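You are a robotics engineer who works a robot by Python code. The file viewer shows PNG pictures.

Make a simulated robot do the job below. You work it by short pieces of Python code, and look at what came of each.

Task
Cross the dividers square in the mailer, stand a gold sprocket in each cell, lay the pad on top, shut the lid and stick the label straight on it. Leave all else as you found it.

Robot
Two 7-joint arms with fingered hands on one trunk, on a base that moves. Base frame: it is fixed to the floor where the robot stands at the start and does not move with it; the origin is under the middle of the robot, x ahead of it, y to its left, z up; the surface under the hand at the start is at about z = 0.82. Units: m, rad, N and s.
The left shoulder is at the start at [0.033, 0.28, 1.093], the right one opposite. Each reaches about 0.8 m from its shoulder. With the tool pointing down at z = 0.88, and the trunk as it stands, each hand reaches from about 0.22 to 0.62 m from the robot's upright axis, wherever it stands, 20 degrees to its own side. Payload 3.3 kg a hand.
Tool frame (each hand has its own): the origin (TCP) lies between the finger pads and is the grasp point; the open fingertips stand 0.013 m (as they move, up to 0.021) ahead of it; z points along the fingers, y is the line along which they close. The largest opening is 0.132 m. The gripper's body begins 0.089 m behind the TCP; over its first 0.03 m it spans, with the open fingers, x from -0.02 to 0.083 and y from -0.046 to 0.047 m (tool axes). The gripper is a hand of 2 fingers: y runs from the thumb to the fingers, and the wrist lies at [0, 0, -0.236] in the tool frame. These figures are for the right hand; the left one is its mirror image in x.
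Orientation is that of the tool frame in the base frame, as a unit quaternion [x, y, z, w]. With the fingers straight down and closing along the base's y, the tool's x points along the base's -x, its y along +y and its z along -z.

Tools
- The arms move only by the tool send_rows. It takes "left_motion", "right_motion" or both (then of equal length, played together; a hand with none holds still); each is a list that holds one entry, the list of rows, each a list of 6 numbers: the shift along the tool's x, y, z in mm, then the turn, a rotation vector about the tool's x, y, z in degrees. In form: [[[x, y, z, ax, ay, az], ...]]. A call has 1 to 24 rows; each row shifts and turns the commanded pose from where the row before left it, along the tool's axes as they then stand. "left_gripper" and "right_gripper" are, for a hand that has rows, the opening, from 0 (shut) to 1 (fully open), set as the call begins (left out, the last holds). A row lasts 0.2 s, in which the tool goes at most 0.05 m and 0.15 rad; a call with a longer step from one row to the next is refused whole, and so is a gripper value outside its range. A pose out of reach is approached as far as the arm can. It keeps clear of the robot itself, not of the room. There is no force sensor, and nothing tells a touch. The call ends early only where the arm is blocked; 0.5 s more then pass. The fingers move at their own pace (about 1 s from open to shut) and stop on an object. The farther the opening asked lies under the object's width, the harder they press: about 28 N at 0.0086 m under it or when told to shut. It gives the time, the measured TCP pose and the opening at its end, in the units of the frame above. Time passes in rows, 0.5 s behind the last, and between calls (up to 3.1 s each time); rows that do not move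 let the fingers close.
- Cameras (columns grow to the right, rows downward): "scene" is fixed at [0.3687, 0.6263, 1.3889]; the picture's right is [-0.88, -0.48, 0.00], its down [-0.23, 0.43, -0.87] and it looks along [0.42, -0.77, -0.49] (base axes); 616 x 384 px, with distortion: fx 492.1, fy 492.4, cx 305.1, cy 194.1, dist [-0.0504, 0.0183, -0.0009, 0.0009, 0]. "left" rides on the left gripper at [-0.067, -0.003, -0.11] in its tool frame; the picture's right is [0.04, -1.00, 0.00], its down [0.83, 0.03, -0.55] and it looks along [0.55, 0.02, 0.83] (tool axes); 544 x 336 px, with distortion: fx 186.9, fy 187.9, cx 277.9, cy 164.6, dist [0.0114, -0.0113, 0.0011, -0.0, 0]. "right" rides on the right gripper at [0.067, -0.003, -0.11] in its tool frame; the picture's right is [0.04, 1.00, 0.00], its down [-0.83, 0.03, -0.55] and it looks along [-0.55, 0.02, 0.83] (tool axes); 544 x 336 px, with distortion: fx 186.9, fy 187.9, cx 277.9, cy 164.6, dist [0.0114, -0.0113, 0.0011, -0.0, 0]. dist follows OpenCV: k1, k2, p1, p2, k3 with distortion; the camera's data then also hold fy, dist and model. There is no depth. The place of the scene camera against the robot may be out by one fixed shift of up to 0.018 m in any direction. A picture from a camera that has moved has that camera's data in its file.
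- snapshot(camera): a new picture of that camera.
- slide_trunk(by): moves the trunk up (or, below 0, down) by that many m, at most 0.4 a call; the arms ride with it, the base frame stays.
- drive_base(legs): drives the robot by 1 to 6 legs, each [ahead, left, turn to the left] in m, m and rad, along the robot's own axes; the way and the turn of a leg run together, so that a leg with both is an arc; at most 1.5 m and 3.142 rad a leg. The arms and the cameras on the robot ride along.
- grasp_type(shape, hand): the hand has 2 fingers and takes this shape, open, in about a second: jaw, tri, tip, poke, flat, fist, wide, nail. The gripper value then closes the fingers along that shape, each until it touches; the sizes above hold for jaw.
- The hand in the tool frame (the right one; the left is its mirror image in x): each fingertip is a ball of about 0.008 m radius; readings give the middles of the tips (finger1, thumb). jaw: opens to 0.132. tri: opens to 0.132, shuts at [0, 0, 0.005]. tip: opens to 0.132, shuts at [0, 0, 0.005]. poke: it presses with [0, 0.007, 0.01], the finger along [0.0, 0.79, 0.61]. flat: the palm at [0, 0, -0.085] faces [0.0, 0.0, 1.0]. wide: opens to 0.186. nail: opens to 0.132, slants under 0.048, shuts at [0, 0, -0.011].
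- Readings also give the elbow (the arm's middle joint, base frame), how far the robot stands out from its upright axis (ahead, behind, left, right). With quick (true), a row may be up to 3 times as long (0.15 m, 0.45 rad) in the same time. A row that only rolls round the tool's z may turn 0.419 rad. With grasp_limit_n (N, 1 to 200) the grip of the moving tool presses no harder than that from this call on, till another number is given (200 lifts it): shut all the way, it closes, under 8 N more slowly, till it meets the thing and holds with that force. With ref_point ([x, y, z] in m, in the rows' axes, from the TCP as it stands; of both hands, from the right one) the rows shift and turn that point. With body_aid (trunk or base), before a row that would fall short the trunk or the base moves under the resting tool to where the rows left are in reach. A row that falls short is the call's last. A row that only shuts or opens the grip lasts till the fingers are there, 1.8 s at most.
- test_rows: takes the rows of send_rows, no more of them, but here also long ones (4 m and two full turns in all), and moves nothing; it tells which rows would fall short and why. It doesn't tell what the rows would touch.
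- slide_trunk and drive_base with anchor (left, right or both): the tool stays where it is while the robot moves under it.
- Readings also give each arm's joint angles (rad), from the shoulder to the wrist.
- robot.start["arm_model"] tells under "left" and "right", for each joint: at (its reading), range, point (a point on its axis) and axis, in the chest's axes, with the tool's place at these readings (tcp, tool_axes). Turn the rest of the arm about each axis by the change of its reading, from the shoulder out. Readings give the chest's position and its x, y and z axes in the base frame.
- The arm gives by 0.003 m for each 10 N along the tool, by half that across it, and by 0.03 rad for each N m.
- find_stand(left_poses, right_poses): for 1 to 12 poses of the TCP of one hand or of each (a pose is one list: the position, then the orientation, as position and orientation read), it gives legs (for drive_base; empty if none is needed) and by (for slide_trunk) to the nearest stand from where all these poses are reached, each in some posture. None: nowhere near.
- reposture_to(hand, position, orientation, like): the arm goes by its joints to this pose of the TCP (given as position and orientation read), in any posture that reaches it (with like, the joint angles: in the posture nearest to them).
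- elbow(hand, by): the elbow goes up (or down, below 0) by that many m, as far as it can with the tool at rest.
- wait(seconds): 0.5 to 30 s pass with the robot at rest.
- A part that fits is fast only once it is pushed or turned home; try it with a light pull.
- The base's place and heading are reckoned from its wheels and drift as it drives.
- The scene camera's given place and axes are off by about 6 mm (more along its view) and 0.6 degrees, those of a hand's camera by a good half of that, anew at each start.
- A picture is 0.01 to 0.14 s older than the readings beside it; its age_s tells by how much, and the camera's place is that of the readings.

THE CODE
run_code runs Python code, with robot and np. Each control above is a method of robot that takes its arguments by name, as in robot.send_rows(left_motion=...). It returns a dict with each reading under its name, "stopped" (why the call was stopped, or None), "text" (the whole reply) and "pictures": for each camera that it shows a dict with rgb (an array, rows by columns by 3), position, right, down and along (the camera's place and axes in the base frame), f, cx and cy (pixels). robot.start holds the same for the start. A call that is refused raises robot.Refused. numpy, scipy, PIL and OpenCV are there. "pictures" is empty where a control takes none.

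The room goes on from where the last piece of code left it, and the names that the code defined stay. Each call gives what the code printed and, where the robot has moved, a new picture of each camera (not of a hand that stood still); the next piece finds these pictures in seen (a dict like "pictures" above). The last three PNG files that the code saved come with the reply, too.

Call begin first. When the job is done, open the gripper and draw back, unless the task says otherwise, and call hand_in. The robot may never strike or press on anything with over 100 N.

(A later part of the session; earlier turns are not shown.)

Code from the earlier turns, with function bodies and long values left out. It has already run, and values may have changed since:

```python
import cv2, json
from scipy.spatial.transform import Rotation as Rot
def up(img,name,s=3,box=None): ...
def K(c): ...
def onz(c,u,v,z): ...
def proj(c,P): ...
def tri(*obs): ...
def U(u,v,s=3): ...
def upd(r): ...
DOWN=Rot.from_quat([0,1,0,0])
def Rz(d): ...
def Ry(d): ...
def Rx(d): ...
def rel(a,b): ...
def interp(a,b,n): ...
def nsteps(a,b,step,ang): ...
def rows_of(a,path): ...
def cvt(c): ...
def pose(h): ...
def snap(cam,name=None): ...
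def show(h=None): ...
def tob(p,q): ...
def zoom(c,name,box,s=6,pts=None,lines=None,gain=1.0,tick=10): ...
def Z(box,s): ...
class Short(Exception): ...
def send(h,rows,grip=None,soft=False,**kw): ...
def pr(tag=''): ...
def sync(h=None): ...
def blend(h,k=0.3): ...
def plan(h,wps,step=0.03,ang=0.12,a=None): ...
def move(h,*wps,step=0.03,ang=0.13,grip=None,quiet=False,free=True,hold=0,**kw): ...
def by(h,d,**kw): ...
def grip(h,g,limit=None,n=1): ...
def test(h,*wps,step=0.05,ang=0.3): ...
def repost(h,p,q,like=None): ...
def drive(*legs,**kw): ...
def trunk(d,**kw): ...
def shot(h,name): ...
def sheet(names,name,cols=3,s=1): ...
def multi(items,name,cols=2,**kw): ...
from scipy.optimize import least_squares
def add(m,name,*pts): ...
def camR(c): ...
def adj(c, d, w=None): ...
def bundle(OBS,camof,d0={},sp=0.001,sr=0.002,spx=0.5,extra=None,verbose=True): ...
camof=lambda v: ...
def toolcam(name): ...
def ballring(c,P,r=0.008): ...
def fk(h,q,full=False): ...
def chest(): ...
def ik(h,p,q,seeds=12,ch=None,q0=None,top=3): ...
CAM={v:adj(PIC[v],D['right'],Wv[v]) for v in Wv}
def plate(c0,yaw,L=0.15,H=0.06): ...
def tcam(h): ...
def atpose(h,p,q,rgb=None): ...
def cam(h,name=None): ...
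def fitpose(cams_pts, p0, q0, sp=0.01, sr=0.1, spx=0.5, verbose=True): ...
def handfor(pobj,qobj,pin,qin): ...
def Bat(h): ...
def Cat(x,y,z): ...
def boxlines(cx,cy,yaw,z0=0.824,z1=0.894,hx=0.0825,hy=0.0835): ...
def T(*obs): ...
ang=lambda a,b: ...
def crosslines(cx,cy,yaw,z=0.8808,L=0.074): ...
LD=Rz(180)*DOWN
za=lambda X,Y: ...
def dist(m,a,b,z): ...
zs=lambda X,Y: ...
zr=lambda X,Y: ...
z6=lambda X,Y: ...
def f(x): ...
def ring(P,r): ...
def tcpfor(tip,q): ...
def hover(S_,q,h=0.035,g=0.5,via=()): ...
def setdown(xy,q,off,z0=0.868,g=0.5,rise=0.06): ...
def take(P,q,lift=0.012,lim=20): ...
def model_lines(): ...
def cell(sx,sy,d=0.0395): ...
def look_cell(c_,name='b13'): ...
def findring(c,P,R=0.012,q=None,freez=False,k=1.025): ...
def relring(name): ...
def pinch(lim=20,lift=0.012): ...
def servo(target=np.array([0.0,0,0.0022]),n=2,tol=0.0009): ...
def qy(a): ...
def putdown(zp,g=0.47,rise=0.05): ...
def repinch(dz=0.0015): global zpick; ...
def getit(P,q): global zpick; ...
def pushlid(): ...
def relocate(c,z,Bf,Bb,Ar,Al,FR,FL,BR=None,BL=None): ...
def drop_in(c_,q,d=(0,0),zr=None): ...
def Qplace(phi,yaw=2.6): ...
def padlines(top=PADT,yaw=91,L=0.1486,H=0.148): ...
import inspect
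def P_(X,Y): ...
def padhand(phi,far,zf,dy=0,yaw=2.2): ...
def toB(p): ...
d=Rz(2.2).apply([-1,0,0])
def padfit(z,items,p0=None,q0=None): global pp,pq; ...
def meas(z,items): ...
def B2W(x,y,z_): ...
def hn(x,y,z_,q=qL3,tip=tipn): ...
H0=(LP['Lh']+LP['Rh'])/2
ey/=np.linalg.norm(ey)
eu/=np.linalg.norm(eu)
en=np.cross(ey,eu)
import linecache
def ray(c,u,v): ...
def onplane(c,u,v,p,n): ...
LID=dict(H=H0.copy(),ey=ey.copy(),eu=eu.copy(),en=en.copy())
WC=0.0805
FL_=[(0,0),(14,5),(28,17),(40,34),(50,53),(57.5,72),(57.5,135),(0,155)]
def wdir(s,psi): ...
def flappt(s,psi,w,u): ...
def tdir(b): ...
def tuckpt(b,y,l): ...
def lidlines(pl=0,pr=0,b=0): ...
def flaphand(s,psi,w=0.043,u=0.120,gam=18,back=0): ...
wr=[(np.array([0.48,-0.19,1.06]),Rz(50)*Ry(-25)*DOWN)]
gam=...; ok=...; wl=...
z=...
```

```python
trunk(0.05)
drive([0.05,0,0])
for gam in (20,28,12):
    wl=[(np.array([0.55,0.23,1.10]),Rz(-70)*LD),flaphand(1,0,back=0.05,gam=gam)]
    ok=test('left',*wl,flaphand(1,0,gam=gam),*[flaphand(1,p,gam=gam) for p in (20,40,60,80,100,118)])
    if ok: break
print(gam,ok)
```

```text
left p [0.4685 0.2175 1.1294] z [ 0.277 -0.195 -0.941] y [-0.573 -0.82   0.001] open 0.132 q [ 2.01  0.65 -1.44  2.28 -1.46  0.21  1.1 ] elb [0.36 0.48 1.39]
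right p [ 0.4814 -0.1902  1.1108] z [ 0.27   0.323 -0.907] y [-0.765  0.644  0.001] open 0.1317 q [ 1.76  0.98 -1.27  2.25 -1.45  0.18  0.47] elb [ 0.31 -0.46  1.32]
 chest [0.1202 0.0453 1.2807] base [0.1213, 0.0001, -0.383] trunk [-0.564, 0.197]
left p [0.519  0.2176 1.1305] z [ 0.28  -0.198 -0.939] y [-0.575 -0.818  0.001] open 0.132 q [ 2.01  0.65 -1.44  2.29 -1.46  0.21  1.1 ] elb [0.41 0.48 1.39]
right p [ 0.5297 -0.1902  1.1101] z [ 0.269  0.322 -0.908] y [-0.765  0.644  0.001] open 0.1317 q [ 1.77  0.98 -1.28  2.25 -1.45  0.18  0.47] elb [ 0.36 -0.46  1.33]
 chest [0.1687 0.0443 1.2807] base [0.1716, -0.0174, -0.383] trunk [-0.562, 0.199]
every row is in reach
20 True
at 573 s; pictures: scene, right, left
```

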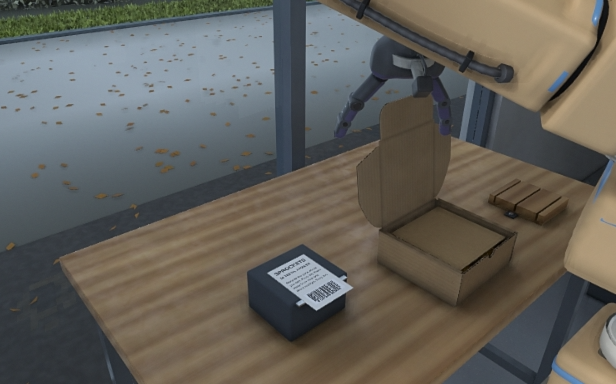

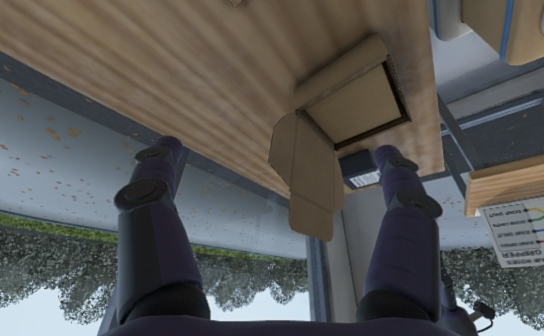

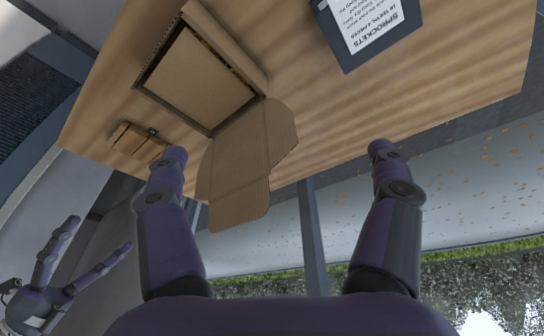

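```python
move('left',*wl,grip=0.3)
wr=[(np.array([0.49,-0.16,1.06]),Rz(45)*Ry(-25)*DOWN)]
if test('right',*wr): move('right',*wr)
show('left')
cam('left','b48'); cam('right','a47'); cam('scene','s18')
z=multi([(CAM['b48'],(130,40,430,300),3),(CAM['a47'],(200,90,390,280),4.2)],'m19.png',cols=2,gain='auto',lines=lidlines())
```

```text
left at [0.6207 0.1922 1.0622] err mm [-1.7  2.1 -1.1] deg [ 0.1  0.4 -0.1] open 0.0393 t 575.7
every row is in reach
right at [ 0.4913 -0.162   1.0616] err mm [ 1.3 -2.   1.6] deg [ 0.  -0.1 -0. ] open 0.1317 t 576.8
left p [0.6209 0.1924 1.0627] z [-0.135 -0.349 -0.927] y [-0.986 -0.046  0.16 ] open 0.0394 q [ 1.96  0.33 -2.06  1.25 -1.08  0.77 -0.45] elb [0.46 0.4  1.38]
 chest [0.1692 0.0448 1.2812] base [0.1714, -0.0174, -0.383] trunk [-0.562, 0.199]
at 577 s; pictures: scene, right, left, m19.png
```

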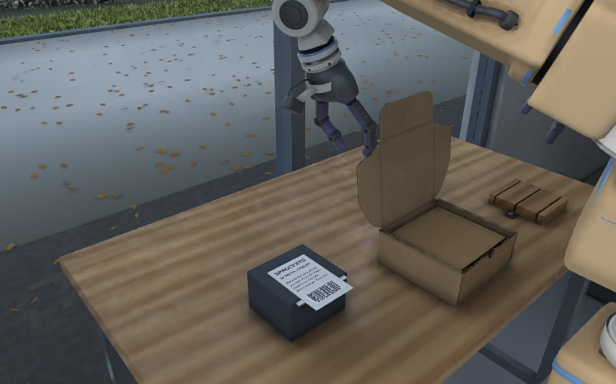

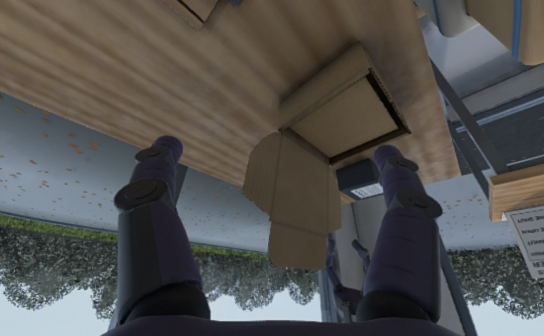

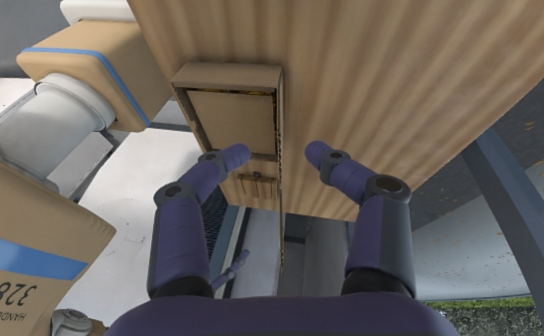

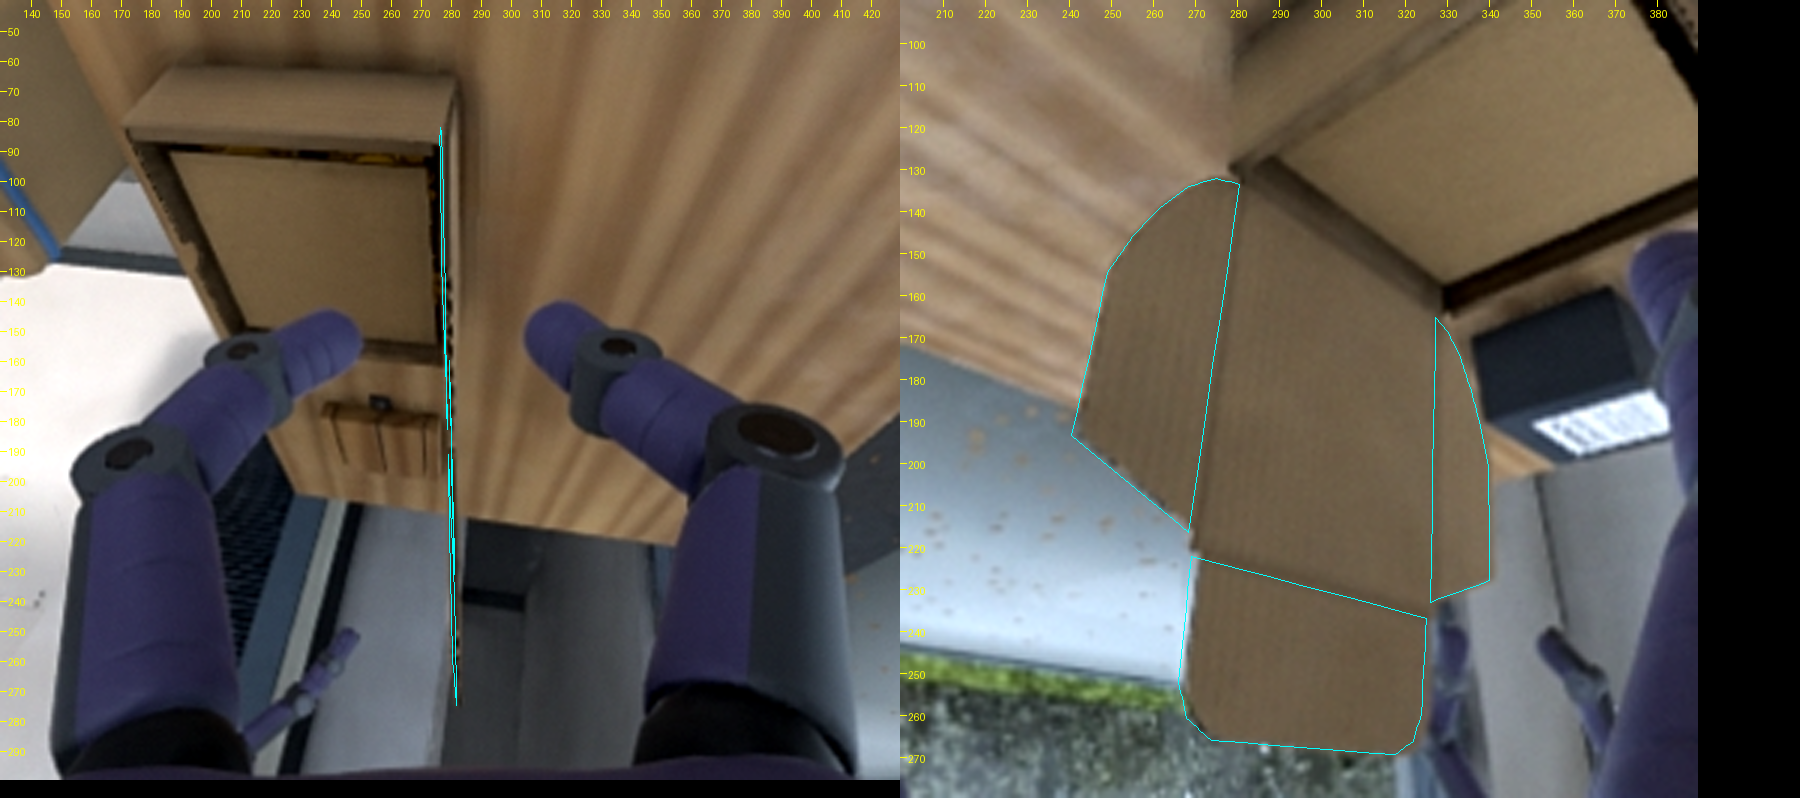

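```python
LID['H']=LID['H']+0.001*LID['en']
move('left',flaphand(1,0,gam=20),step=0.015,grip=0.2)
grip('left',0,limit=12)
cam('scene','s19')
move('left',*[flaphand(1,p,gam=20) for p in range(5,41,5)],ang=0.1,free=False)
cam('left','b49'); cam('right','a48'); cam('scene','s20')
z=multi([(CAM['b49'],(130,20,430,280),3),(CAM['a48'],(200,90,390,280),4.2)],'m20.png',cols=2,gain='auto',lines=lidlines(40))
```

```text
left at [0.6176 0.1757 1.0157] err mm [ 0.8  3.1 -1.1] deg [0.1 0.2 0. ] open 0.0258 t 578.7
left open 0.0009 tips [[-0.0001, 0.0084, 0.0047], [-0.0001, -0.0059, 0.0038]]
left at [0.5919 0.1612 1.0192] err mm [ 3.   0.3 -2.1] deg [ 0.2 -0.   0. ] open 0.0008 t 582.4
at 582 s; pictures: scene, left, m20.png
```

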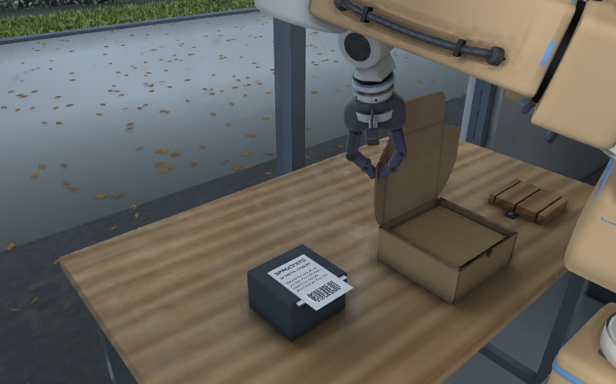

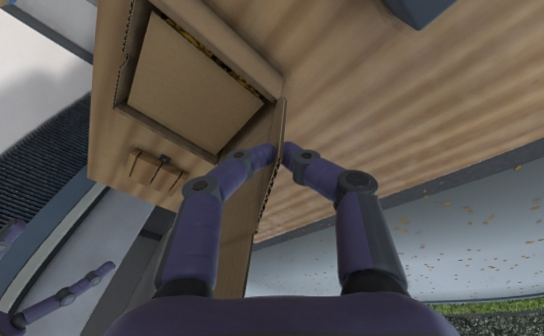

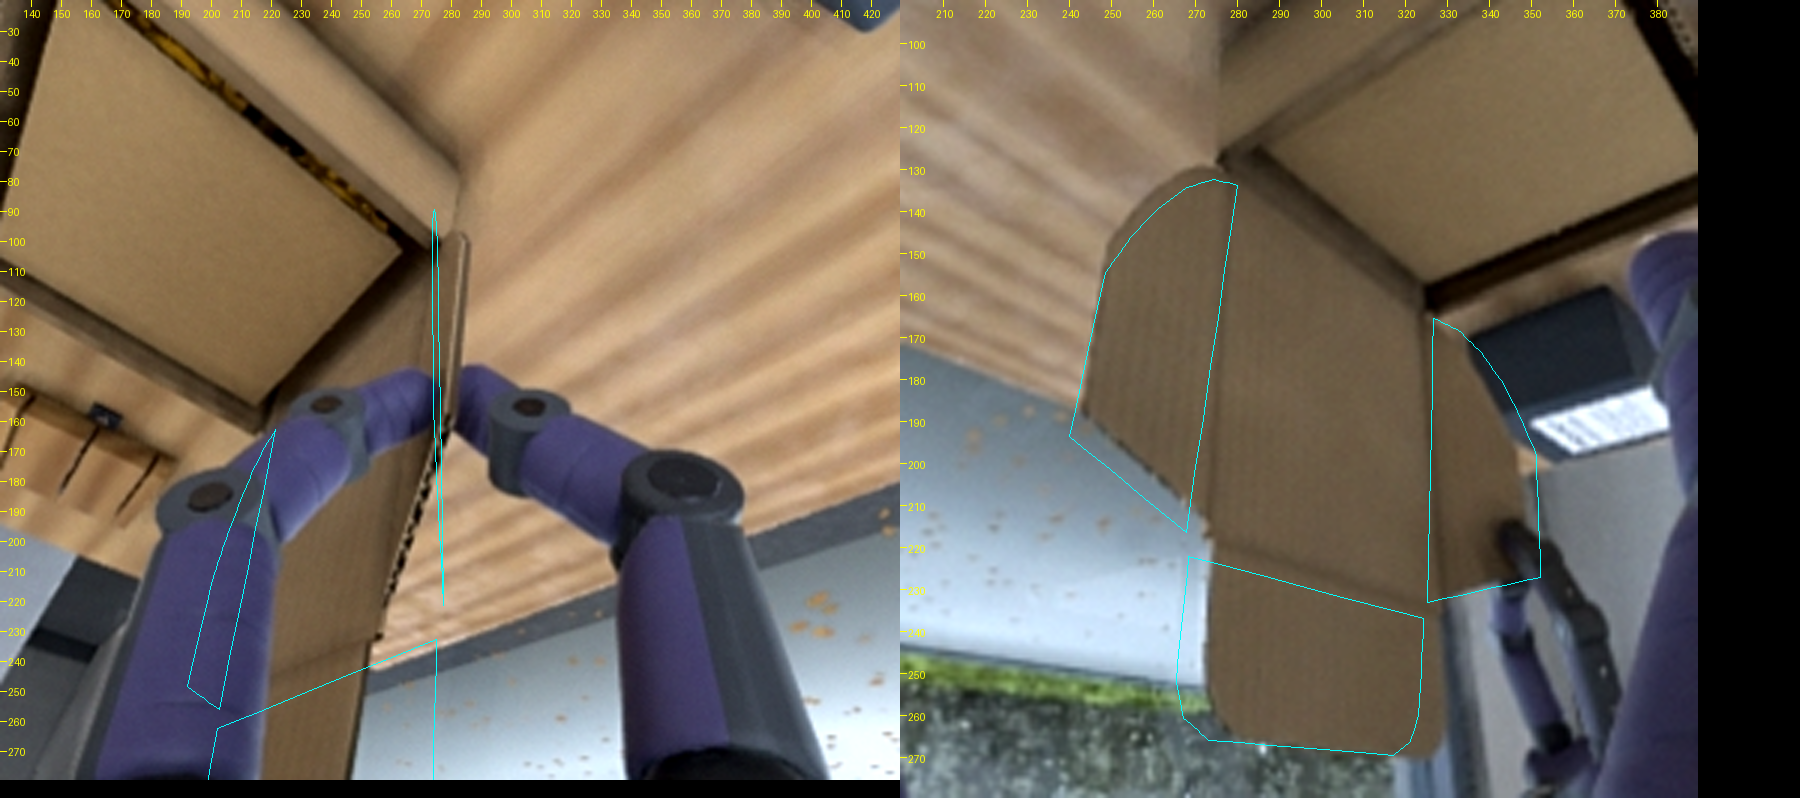

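```python
z=multi([('b49',(90,0,330,300),3),('a48',(230,30,430,280),3.6),('s20',(350,80,530,310),3.9),('s19',(350,80,530,310),3.9)],'m21.png',cols=2,gain='auto')
```

```text
at 582 s; pictures: m21.png
```

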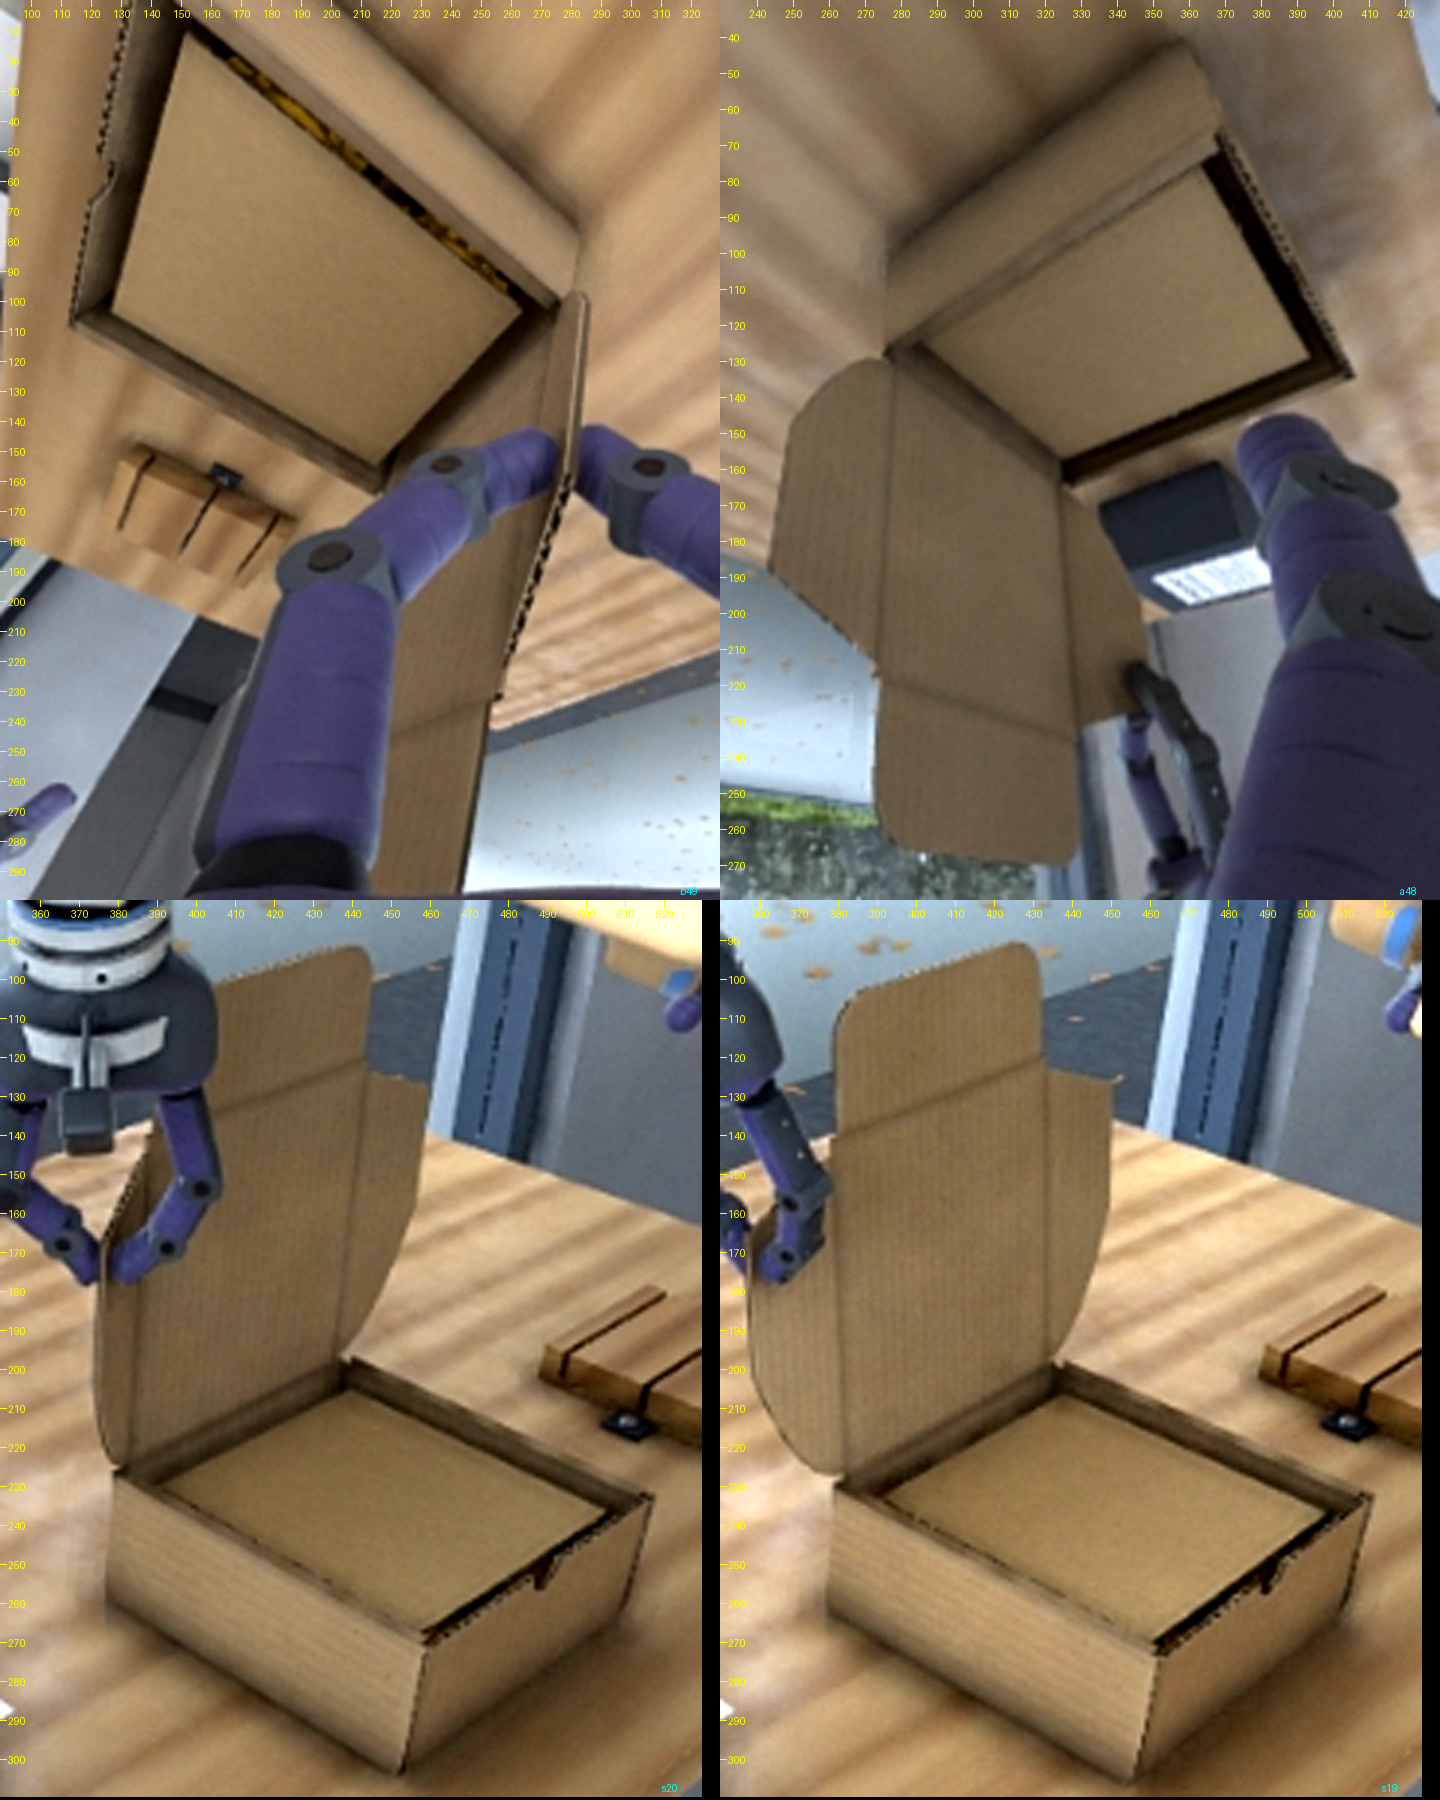

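```python
ST=dict(x=0.5155,y=0.043,yaw=2.5,th=99.,pl=0.,pr=0.,b=0.,dz=0.0)
HX,HZ,U0=0.0855,0.8895,0.0017
def setlid(S=None):
    S=S or ST; R=Rz(S['yaw']); a=np.radians(S['th'])
    LID['ey']=R.apply([0,1,0]); LID['eu']=R.apply([-np.cos(a),0,np.sin(a)]); LID['en']=np.cross(LID['ey'],LID['eu'])
    LID['H']=np.array([S['x'],S['y'],S['dz']])+R.apply([HX,0,HZ])+U0*LID['eu']
def bx(x,y,z_,S=None): S=S or ST; return np.array([S['x'],S['y'],S['dz']])+Rz(S['yaw']).apply([x,y,z_])
def feat(k,S):
    B={'FL':(-0.0865,0.0915,0.889),'FR':(-0.0865,-0.0915,0.889),'BL':(0.083,0.0915,0.889),'BR':(0.083,-0.0915,0.889),'FLb':(-0.0865,0.0915,0.819),'FRb':(-0.0865,-0.0915,0.819),'BLb':(0.085,0.0915,0.819),'BRb':(0.085,-0.0915,0.819)}
    if k in B: return bx(*B[k],S)
    s=1 if k[0]=='L' else -1; p=S['pl'] if s>0 else S['pr']; k=k[1:]
    if k=='out': return flappt(s,p,0.0575,0.1345)
    if k=='sh': return flappt(s,p,0.0575,0.072)
    if k=='in': return flappt(s,p,0.001,0.1546)
    if k=='notch': return tuckpt(0,s*0.077,0)
    if k=='corner': return tuckpt(0,s*0.081,0)
    if k=='tip': return tuckpt(S['b'],s*0.056,0.059)
def fitst(z,items,free=('x','y','yaw','th','pl','pr'),upd_=True):
    obs=[(k,z(*XY)) for k,XY in items]; sc_=dict(x=.01,y=.01,dz=.002,yaw=5,th=20,pl=40,pr=40,b=40)
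    def f(v):
        S=dict(ST); S.update({k:ST[k]+v[i]*sc_[k] for i,k in enumerate(free)}); setlid(S)
        return np.concatenate([proj(CAM[t[0]],feat(k,S))[0]-t[1:] for k,t in obs]+[v*0.3])
    s=least_squares(f,np.zeros(len(free))); S=dict(ST); S.update({k:ST[k]+s.x[i]*sc_[k] for i,k in enumerate(free)})
    print('res',' '.join('%s(%.1f,%.1f)'%(k,*s.fun[2*i:2*i+2]) for i,(k,t) in enumerate(obs))); print({k:round(float(v),4 if k in 'x y dz'.split() else 1) for k,v in S.items()})
    if upd_: ST.update(S)
    setlid(); return S
def stlines():
    setlid(); return lidlines(ST['pl'],ST['pr'],ST['b'])+[[feat(k,ST) for k in ('BL','FL','FR','BR')]]
print('before'); fitst(z,[('FL',(1158,1655)),('FR',(1372,1494)),('BL',(833,1485)),('FLb',(1135,1782)),('Rout',(1113,1080)),('Rnotch',(1042,1058)),('Lnotch',(832,1140))],free=('x','y','yaw','th','pr'),upd_=False)
print('scene'); fitst(z,[('FL',(427,1646)),('FR',(654,1495)),('BL',(112,1472)),('FLb',(402,1775)),('Rout',(428,1082)),('Rnotch',(366,1060)),('Lout',(104,1240))],upd_=False)
print('hands'); fitst(z,[('FR',(68,323)),('BL',(561,303)),('Lout',(570,475)),('Lcorner',(501,696)),('FL',(1355,376)),('FR',(1221,132)),('BR',(883,354)),('Rout',(770,570)),('Rnotch',(881,678)),('Lnotch',(1078,742)),('Lin',(1084,727))])
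```

```text
before
res FL(-0.3,0.0) FR(-0.3,-0.9) BL(1.6,0.9) FLb(-1.1,0.8) Rout(-0.1,0.7) Rnotch(-0.6,-0.6) Lnotch(0.8,-0.8)
{'x': 0.5154, 'y': 0.0417, 'yaw': 2.6, 'th': 99.8, 'pl': 0.0, 'pr': 1.4, 'b': 0.0, 'dz': 0.0}
scene
res FL(-0.8,-0.1) FR(0.2,-1.1) BL(2.3,0.8) FLb(-0.9,0.1) Rout(-0.1,0.4) Rnotch(-0.3,-0.7) Lout(-0.2,1.2)
{'x': 0.5184, 'y': 0.0364, 'yaw': -0.1, 'th': 93.5, 'pl': 25.2, 'pr': -3.2, 'b': 0.0, 'dz': 0.0}
hands
res FR(1.4,0.0) BL(1.1,0.5) Lout(0.8,-3.2) Lcorner(0.4,-3.2) FL(-1.2,0.0) FR(0.7,-2.0) BR(0.2,-3.4) Rout(-0.7,-2.0) Rnotch(-1.2,-0.3) Lnotch(-2.1,-0.8) Lin(-2.7,-0.7)
{'x': 0.5177, 'y': 0.0373, 'yaw': -0.2, 'th': 93.1, 'pl': 24.7, 'pr': -0.7, 'b': 0.0, 'dz': 0.0}
at 582 s; pictures: none, as the robot has not moved
```

```python
P,Q=pose('left'); tip=P+Q.apply([0,0.001,0.0045]); setlid()
d=tip-flappt(1,ST['pl'],0,0); print('w',d@wdir(1,ST['pl']),'u',d@LID['eu'],'n',d@np.cross(wdir(1,ST['pl']),LID['eu']))
qR=Rz(ST['yaw'])*Rx(22)*Rz(90)*DOWN
def rstop(y,z_): return (bx(-0.002,y,z_)-qR.apply([0,0,0.005]),qR)
wr=[(np.array([0.50,-0.14,1.0]),Rx(15)*Rz(80)*DOWN),rstop(-0.125,0.90),rstop(-0.112,0.868)]
if test('right',*wr,rstop(-0.099,0.868)):
    move('right',*wr,grip=0.68)
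    cam('right','a49')
    z=multi([(CAM['a49'],(100,20,460,260),3)],'m22.png',cols=1,gain='auto',lines=stlines())
```

```text
Traceback (most recent call last):
  File "code128", line 2, in <module>
    P,Q=pose('left'); tip=P+Q.apply([0,0.001,0.0045]); setlid()
        ~~~~^^^^^^^^
  File "code7", line 10, in pose
    r=ST['R']; return W.apply(np.array(r[h+'_position'],float)),W*Rot.from_quat(r[h+'_orientation'])
      ~~^^^^^
KeyError: 'R'
at 582 s; pictures: none, as the robot has not moved
```

```python
src={}
for i in range(1,130):
    L=linecache.getlines('code%d'%i)
    if L: src[i]=''.join(L)
for i,s in src.items():
    if 'ST[' in s and i<120: print(i,[l for l in s.split('\n') if 'ST[' in l or 'ST=' in l])
import re
# globals used by helper functions
used=set()
for k,v in list(globals().items()):
    if inspect.isfunction(v): used|={n for n in v.__code__.co_names if n in globals()}
print(sorted(used))
```

```text
3 ["ST={'R':S}", "    ST['R']=r", "    r=ST['R']; return np.array(r[h+'_position'],float),Rot.from_quat(r[h+'_orientation'])", "    r=ST['R']"]
7 ["    r=ST['R']; return W.apply(np.array(r[h+'_position'],float)),W*Rot.from_quat(r[h+'_orientation'])", "    r=ST['R']"]
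11 ["print(ST['R']['text'])", "print(ST['R'].keys())"]
14 ["def pr(tag=''): print(tag,np.array(rel(p0,pose('right'))).round(1),'chest',W.apply(ST['R']['chest position']),ST['R']['time_s'])"]
20 ["    grip('right',g); c=snap('right'); tips=np.array(ST['R']['right_fingertips']); FT[g]=(c['rgb'],tips)"]
21 ["    r=ST['R']; return W.apply(r['chest position']),W.as_matrix()@np.array(r['chest axes']).T", "    P,Q=fk(h,ST['R'][h+'_joint angles']); print(h,cp+cR@P,pose(h)[0],np.degrees((Rot.from_matrix(cR@Q)*pose(h)[1].inv()).as_rotvec()))", "    st=[np.array(q0 if q0 is not None else ST['R'][h+'_joint angles'])]+[rng.uniform(lo,hi) for _ in range(seeds)]"]
22 ["zoom(c,'a.png',(170,20,400,250),6,lines=[plate(A0,91),plate(B0,91)],gain='auto'); show('right'); print(ST['R']['right_fingertips'])"]
24 ["c2=cam('right','a14'); print(ST['R']['right_fingertips'])"]
39 ["    grip('left',0.34,n=2); c=cam('left'); s=cam('scene'); t=c['tool']; tips=np.array(ST['R']['left_fingertips'])"]
52 ["    return np.mean([ST['R']['left_opening']],0)"]
62 ["    if W.apply(ST['R']['left_elbow'])[2]<1.12: upd(robot.elbow(hand='left',by=0.1)); show('left')"]
68 ["    if off is None and ST['R']['left_opening']>0.044: off=repinch()"]
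77 ["print(ST['R']['stands out'])"]
['A0', 'AM', 'B2W', 'BOX', 'BOXY', 'CAM', 'CIRC', 'CMD', 'CR', 'DOWN', 'FL_', 'GZ', 'HX', 'HZ', 'Image', 'ImageDraw', 'K', 'LD', 'LID', 'MOUNT', 'NOM', 'OBS', 'PIC', 'PIN', 'POSE', 'Q0', 'QIN', 'QP', 'Rot', 'Rx', 'Ry', 'Rz', 'ST', 'Short', 'T', 'U', 'U0', 'W', 'WC', 'Z', 'adj', 'ang', 'atpose', 'blend', 'boxlines', 'bx', 'by', 'cam', 'camR', 'chest', 'crosslines', 'cv2', 'cvt', 'feat', 'findring', 'fitpose', 'fk', 'flappt', 'grip', 'h_', 'handfor', 'inspect', 'interp', 'least_squares', 'lidlines', 'map_coordinates', 'minimize', 'model_lines', 'move', 'multi', 'np', 'nsteps', 'onz', 'p0', 'pB', 'pC', 'pinch', 'plan', 'plate', 'pose', 'pp', 'pq', 'proj', 'qB', 'qC', 'ray', 'rel', 'relring', 'repinch', 'ring', 'robot', 'rows_of', 'send', 'servo', 'setlid', 'show', 'snap', 'sync', 'tcam', 'tcpfor', 'tdir', 'test', 'toB', 'tob', 'tri', 'tuckpt', 'up', 'upd', 'wdir', 'x', 'z', 'zoom', 'zpick']
at 582 s; pictures: none, as the robot has not moved
```

```python
MS=dict(ST); ST={}
upd(robot.wait(seconds=0.5))
s_=src[127]; s_=s_[s_.index('def setlid'):s_.index("print('before')")]
exec(re.sub(r'\bST\b','MS',s_))
P,Q=pose('left'); tip=P+Q.apply([0,0.001,0.0045]); setlid()
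d=tip-flappt(1,MS['pl'],0,0); print('w',d@wdir(1,MS['pl']),'u',d@LID['eu'],'n',d@np.cross(wdir(1,MS['pl']),LID['eu']))
qR=Rz(MS['yaw'])*Rx(22)*Rz(90)*DOWN
def rstop(y,z_): return (bx(-0.002,y,z_)-qR.apply([0,0,0.005]),qR)
wr=[(np.array([0.50,-0.14,1.0]),Rx(15)*Rz(80)*DOWN),rstop(-0.125,0.90),rstop(-0.112,0.868)]
if test('right',*wr,rstop(-0.099,0.868)):
    move('right',*wr,grip=0.68)
    cam('right','a49')
    z=multi([(CAM['a49'],(100,20,460,260),3)],'m22.png',cols=1,gain='auto',lines=stlines())
```

```text
w 0.04582733615077729 u 0.12287085314014086 n 0.00047103230075331204
every row is in reach
right at [ 0.5153 -0.0766  0.8733] err mm [0.1 0.  0.7] deg [-0.2  0.  -0.1] open 0.0863 t 586.2
at 586 s; pictures: scene, right, m22.png
```

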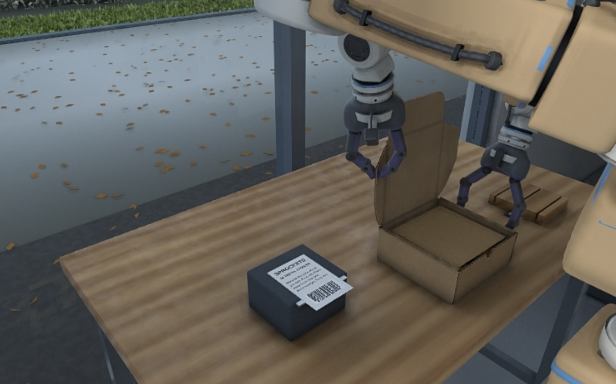

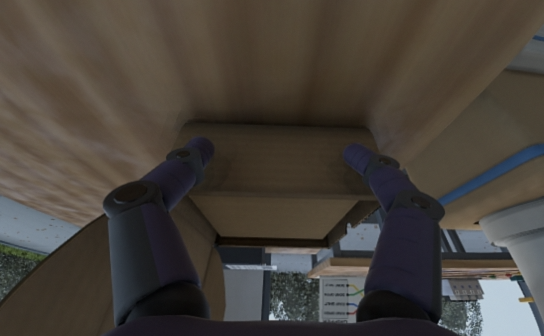

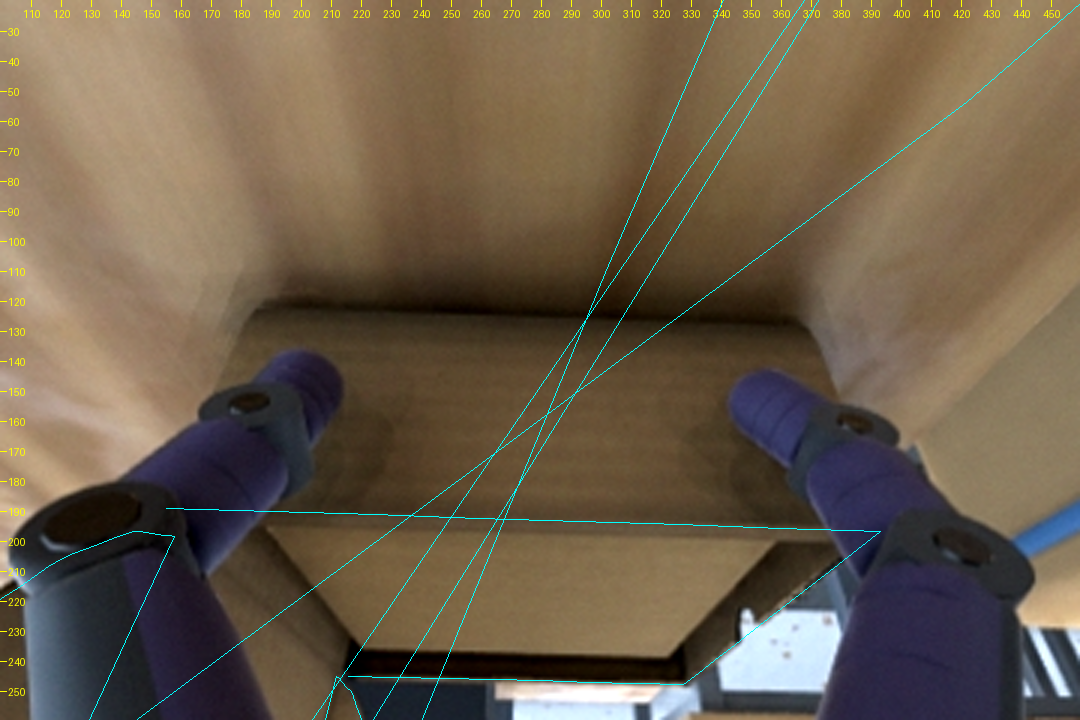

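```python
move('right',rstop(-0.0993,0.868),step=0.004)
def flaphand2(s,psi,lead=0,w=0.0455,u=0.1225,gam=20,back=0):
    q=flaphand(s,psi+lead,gam=gam)[1]
    return flappt(s,psi,w,u)-q.apply([0,0,0.0045+back]),q
MS['th']=94.5; setlid()
wps=[flaphand2(1,p,lead=12) for p in range(30,71,5)]
if test('left',*wps[::2],flaphand2(1,90,lead=10),flaphand2(1,115,lead=5)):
    move('left',*wps,ang=0.1,free=False,grip=0,grasp_limit_n=22)
    cam('left','b50'); cam('scene','s21')
    z=multi([('b50',(60,0,400,300),3),('s21',(350,80,530,310),3.9)],'m23.png',cols=2,gain='auto')
```

```text
right at [ 0.5161 -0.0642  0.8723] err mm [ 0.8 -0.3 -0.3] deg [-0.2 -0.   0.2] open 0.0863 t 587.4
every row is in reach
left at [0.5701 0.1334 1.019 ] err mm [ 0.6  0.1 -2. ] deg [-0.1  0.  -0.1] open 0.0002 t 589.7
at 590 s; pictures: scene, right, left
```

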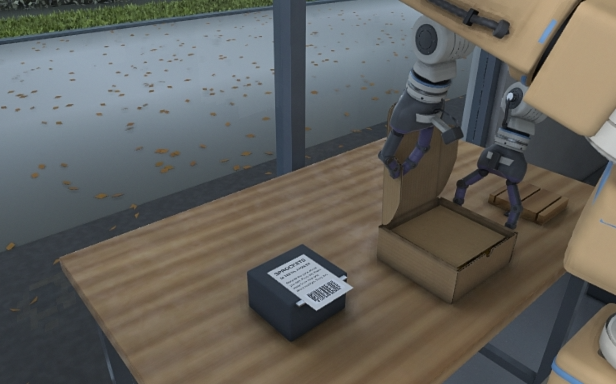

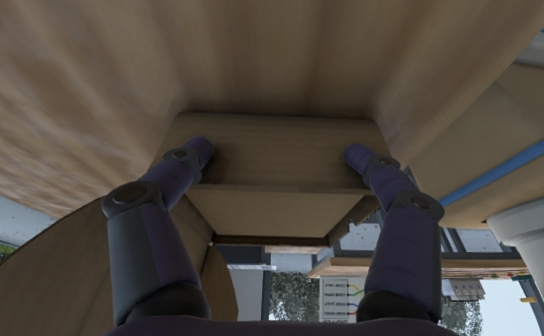

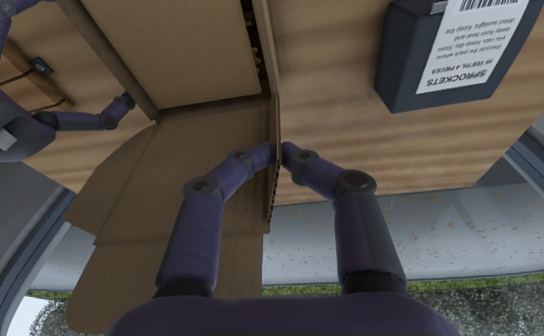

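```python
NN=[100]
def sheetz(items,cols=2,**kw):
    NN[0]+=1; kw.setdefault('gain','auto'); return multi(items,'v%d.png'%NN[0],cols=cols,**kw)
z=sheetz([('b50',(40,0,380,300),3),('s21',(350,80,530,310),3.9)])
```

```text
at 590 s; pictures: none, as the robot has not moved
```

```python
z=sheetz([('b50',(50,0,350,300),3),('s21',(350,80,530,310),3.9)])
```

```text
at 590 s; pictures: v102.png
```

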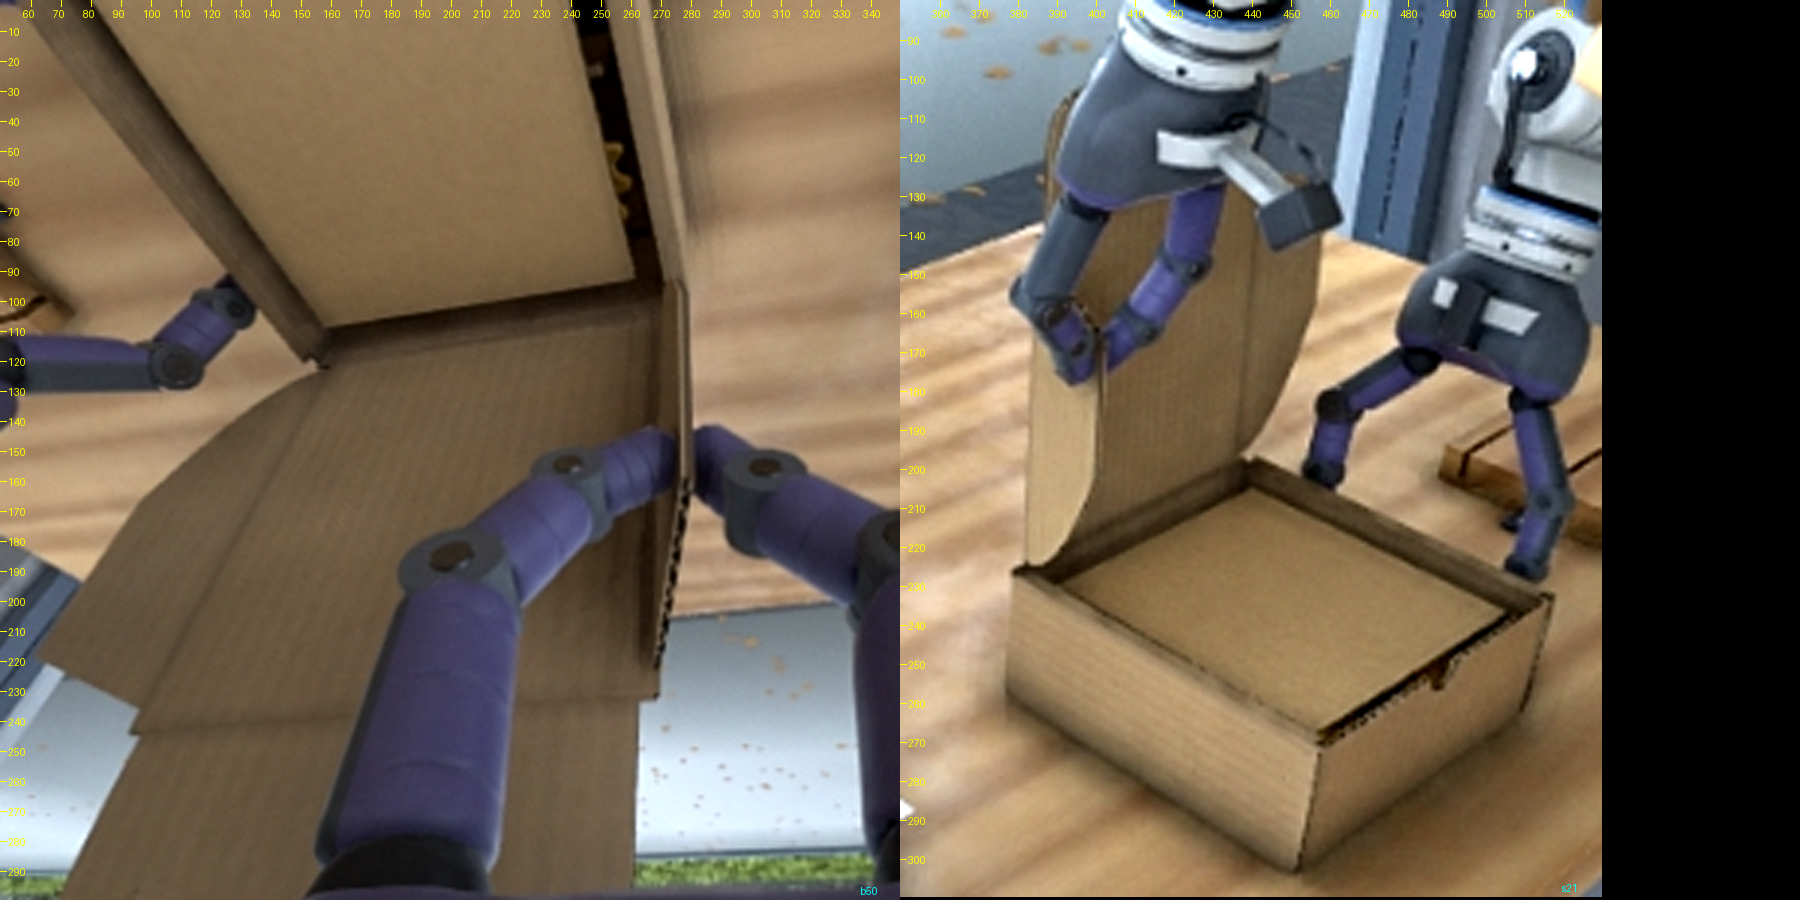

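```python
fitst(z,[('FL',(1320,746)),('FR',(1555,595)),('BL',(1012,571)),('FLb',(1298,872)),('Lout',(1100,330))],free=('x','y','yaw','th','pl','dz'),upd_=False)
fitst(z,[('BR',(305,360)),('Rout',(36,657)),('Rnotch',(138,737)),('Lcorner',(659,698)),('Lin',(659,668)),('Lout',(688,487)),('Lsh',(686,290))],free=('x','y','yaw','th','pl','pr','dz'),upd_=False)
```

```text
res FL(-0.1,-0.2) FR(-0.2,-1.2) BL(1.3,0.5) FLb(-0.9,0.9) Lout(-0.0,0.0)
{'x': 0.517, 'y': 0.041, 'yaw': -0.4, 'th': 95.8, 'pl': 72.9, 'pr': -0.7, 'b': 0.0, 'dz': 0.0033}
res BR(-1.8,-0.3) Rout(-0.1,0.2) Rnotch(0.9,0.1) Lcorner(0.3,1.0) Lin(-0.1,-0.2) Lout(0.5,-2.1) Lsh(-0.6,1.7)
{'x': 0.5152, 'y': 0.0385, 'yaw': 0.2, 'th': 95.6, 'pl': 71.5, 'pr': 0.3, 'b': 0.0, 'dz': 0.0029}
at 590 s; pictures: none, as the robot has not moved
```

```python
MS.update(x=0.5165,y=0.0385,yaw=0.0,th=95.5,pl=72); setlid()
wps=[flaphand2(1,p,lead=12-(p-75)*0.2,u=0.121) for p in range(78,109,5)]
move('left',*wps,ang=0.1,free=False,hold=3)
cam('left','b51')
move('left',flaphand2(1,98,lead=0,u=0.121),grip=0.3,ang=0.05,free=False,hold=2)
cam('left','b52'); cam('scene','s22')
z=sheetz([('b51',(120,0,420,300),3),('b52',(120,0,420,300),3)])
```

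```text
left at [0.5714 0.1037 1.0192] err mm [ 1.8 -0.6 -0.9] deg [-0.  -0.2 -0.1] open 0.0002 t 591.9
left at [0.5699 0.1112 1.0206] err mm [ 2.1 -1.3  0.3] deg [ 0.1  0.1 -0. ] open 0.0385 t 593.6
at 594 s; pictures: scene, right, left, v103.png
```

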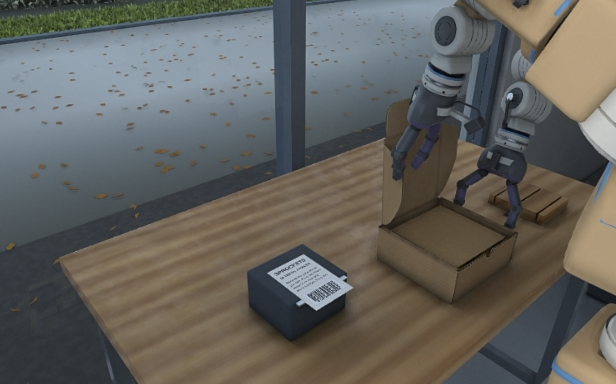

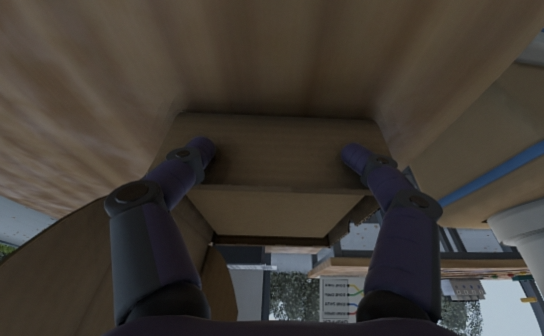

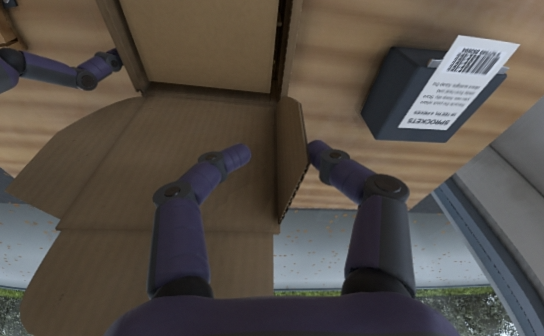

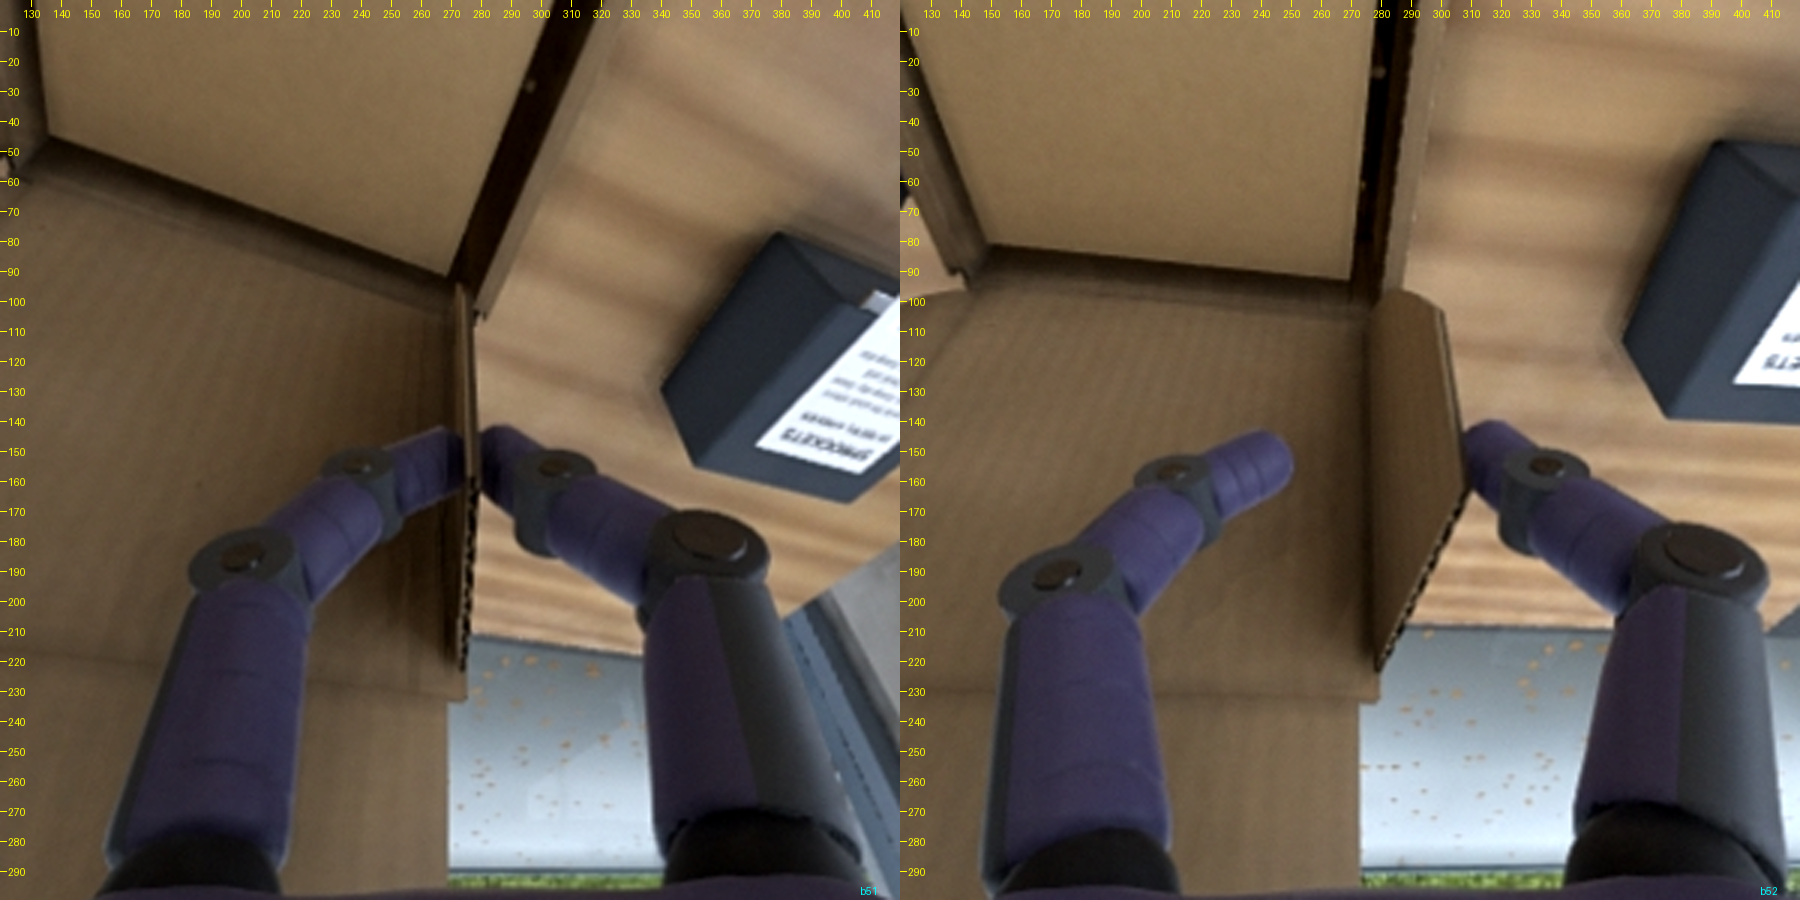

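```python
fitst(z,[('BL',(488,320)),('Lcorner',(467,701)),('Lin',(464,670)),('Lout',(474,488)),('Lsh',(462,290))],free=('x','y','th','pl','dz'),upd_=False)
fitst(z,[('BR',(950,273)),('Lcorner',(1379,702)),('Lin',(1379,670)),('Lout',(1470,490)),('Lsh',(1440,310))],free=('x','y','th','pl','dz'),upd_=False)
move('left',flaphand2(1,90,lead=0,u=0.121),grip=0.6,ang=0.05,free=False,hold=3)
cam('left','b53'); upd(robot.wait(seconds=5)); cam('left','b54')
z=sheetz([('b53',(120,0,420,300),3),('b54',(120,0,420,300),3)])
```

```text
res BL(0.2,-1.9) Lcorner(-0.2,1.2) Lin(0.2,0.2) Lout(-1.4,-2.4) Lsh(1.8,2.9)
{'x': 0.5156, 'y': 0.0387, 'yaw': 0.0, 'th': 95.6, 'pl': 109.7, 'pr': -0.7, 'b': 0.0, 'dz': 0.0024}
res BR(-0.6,0.0) Lcorner(0.5,0.1) Lin(0.0,-0.3) Lout(-0.7,-0.3) Lsh(0.8,0.6)
{'x': 0.5179, 'y': 0.0383, 'yaw': 0.0, 'th': 95.3, 'pl': 76.4, 'pr': -0.7, 'b': 0.0, 'dz': 0.0017}
left at [0.5678 0.1186 1.02  ] err mm [ 0.4 -0.4 -0.4] deg [-0.  -0.1  0.1] open 0.0792 t 595.0
at 600 s; pictures: scene, left, v104.png
```

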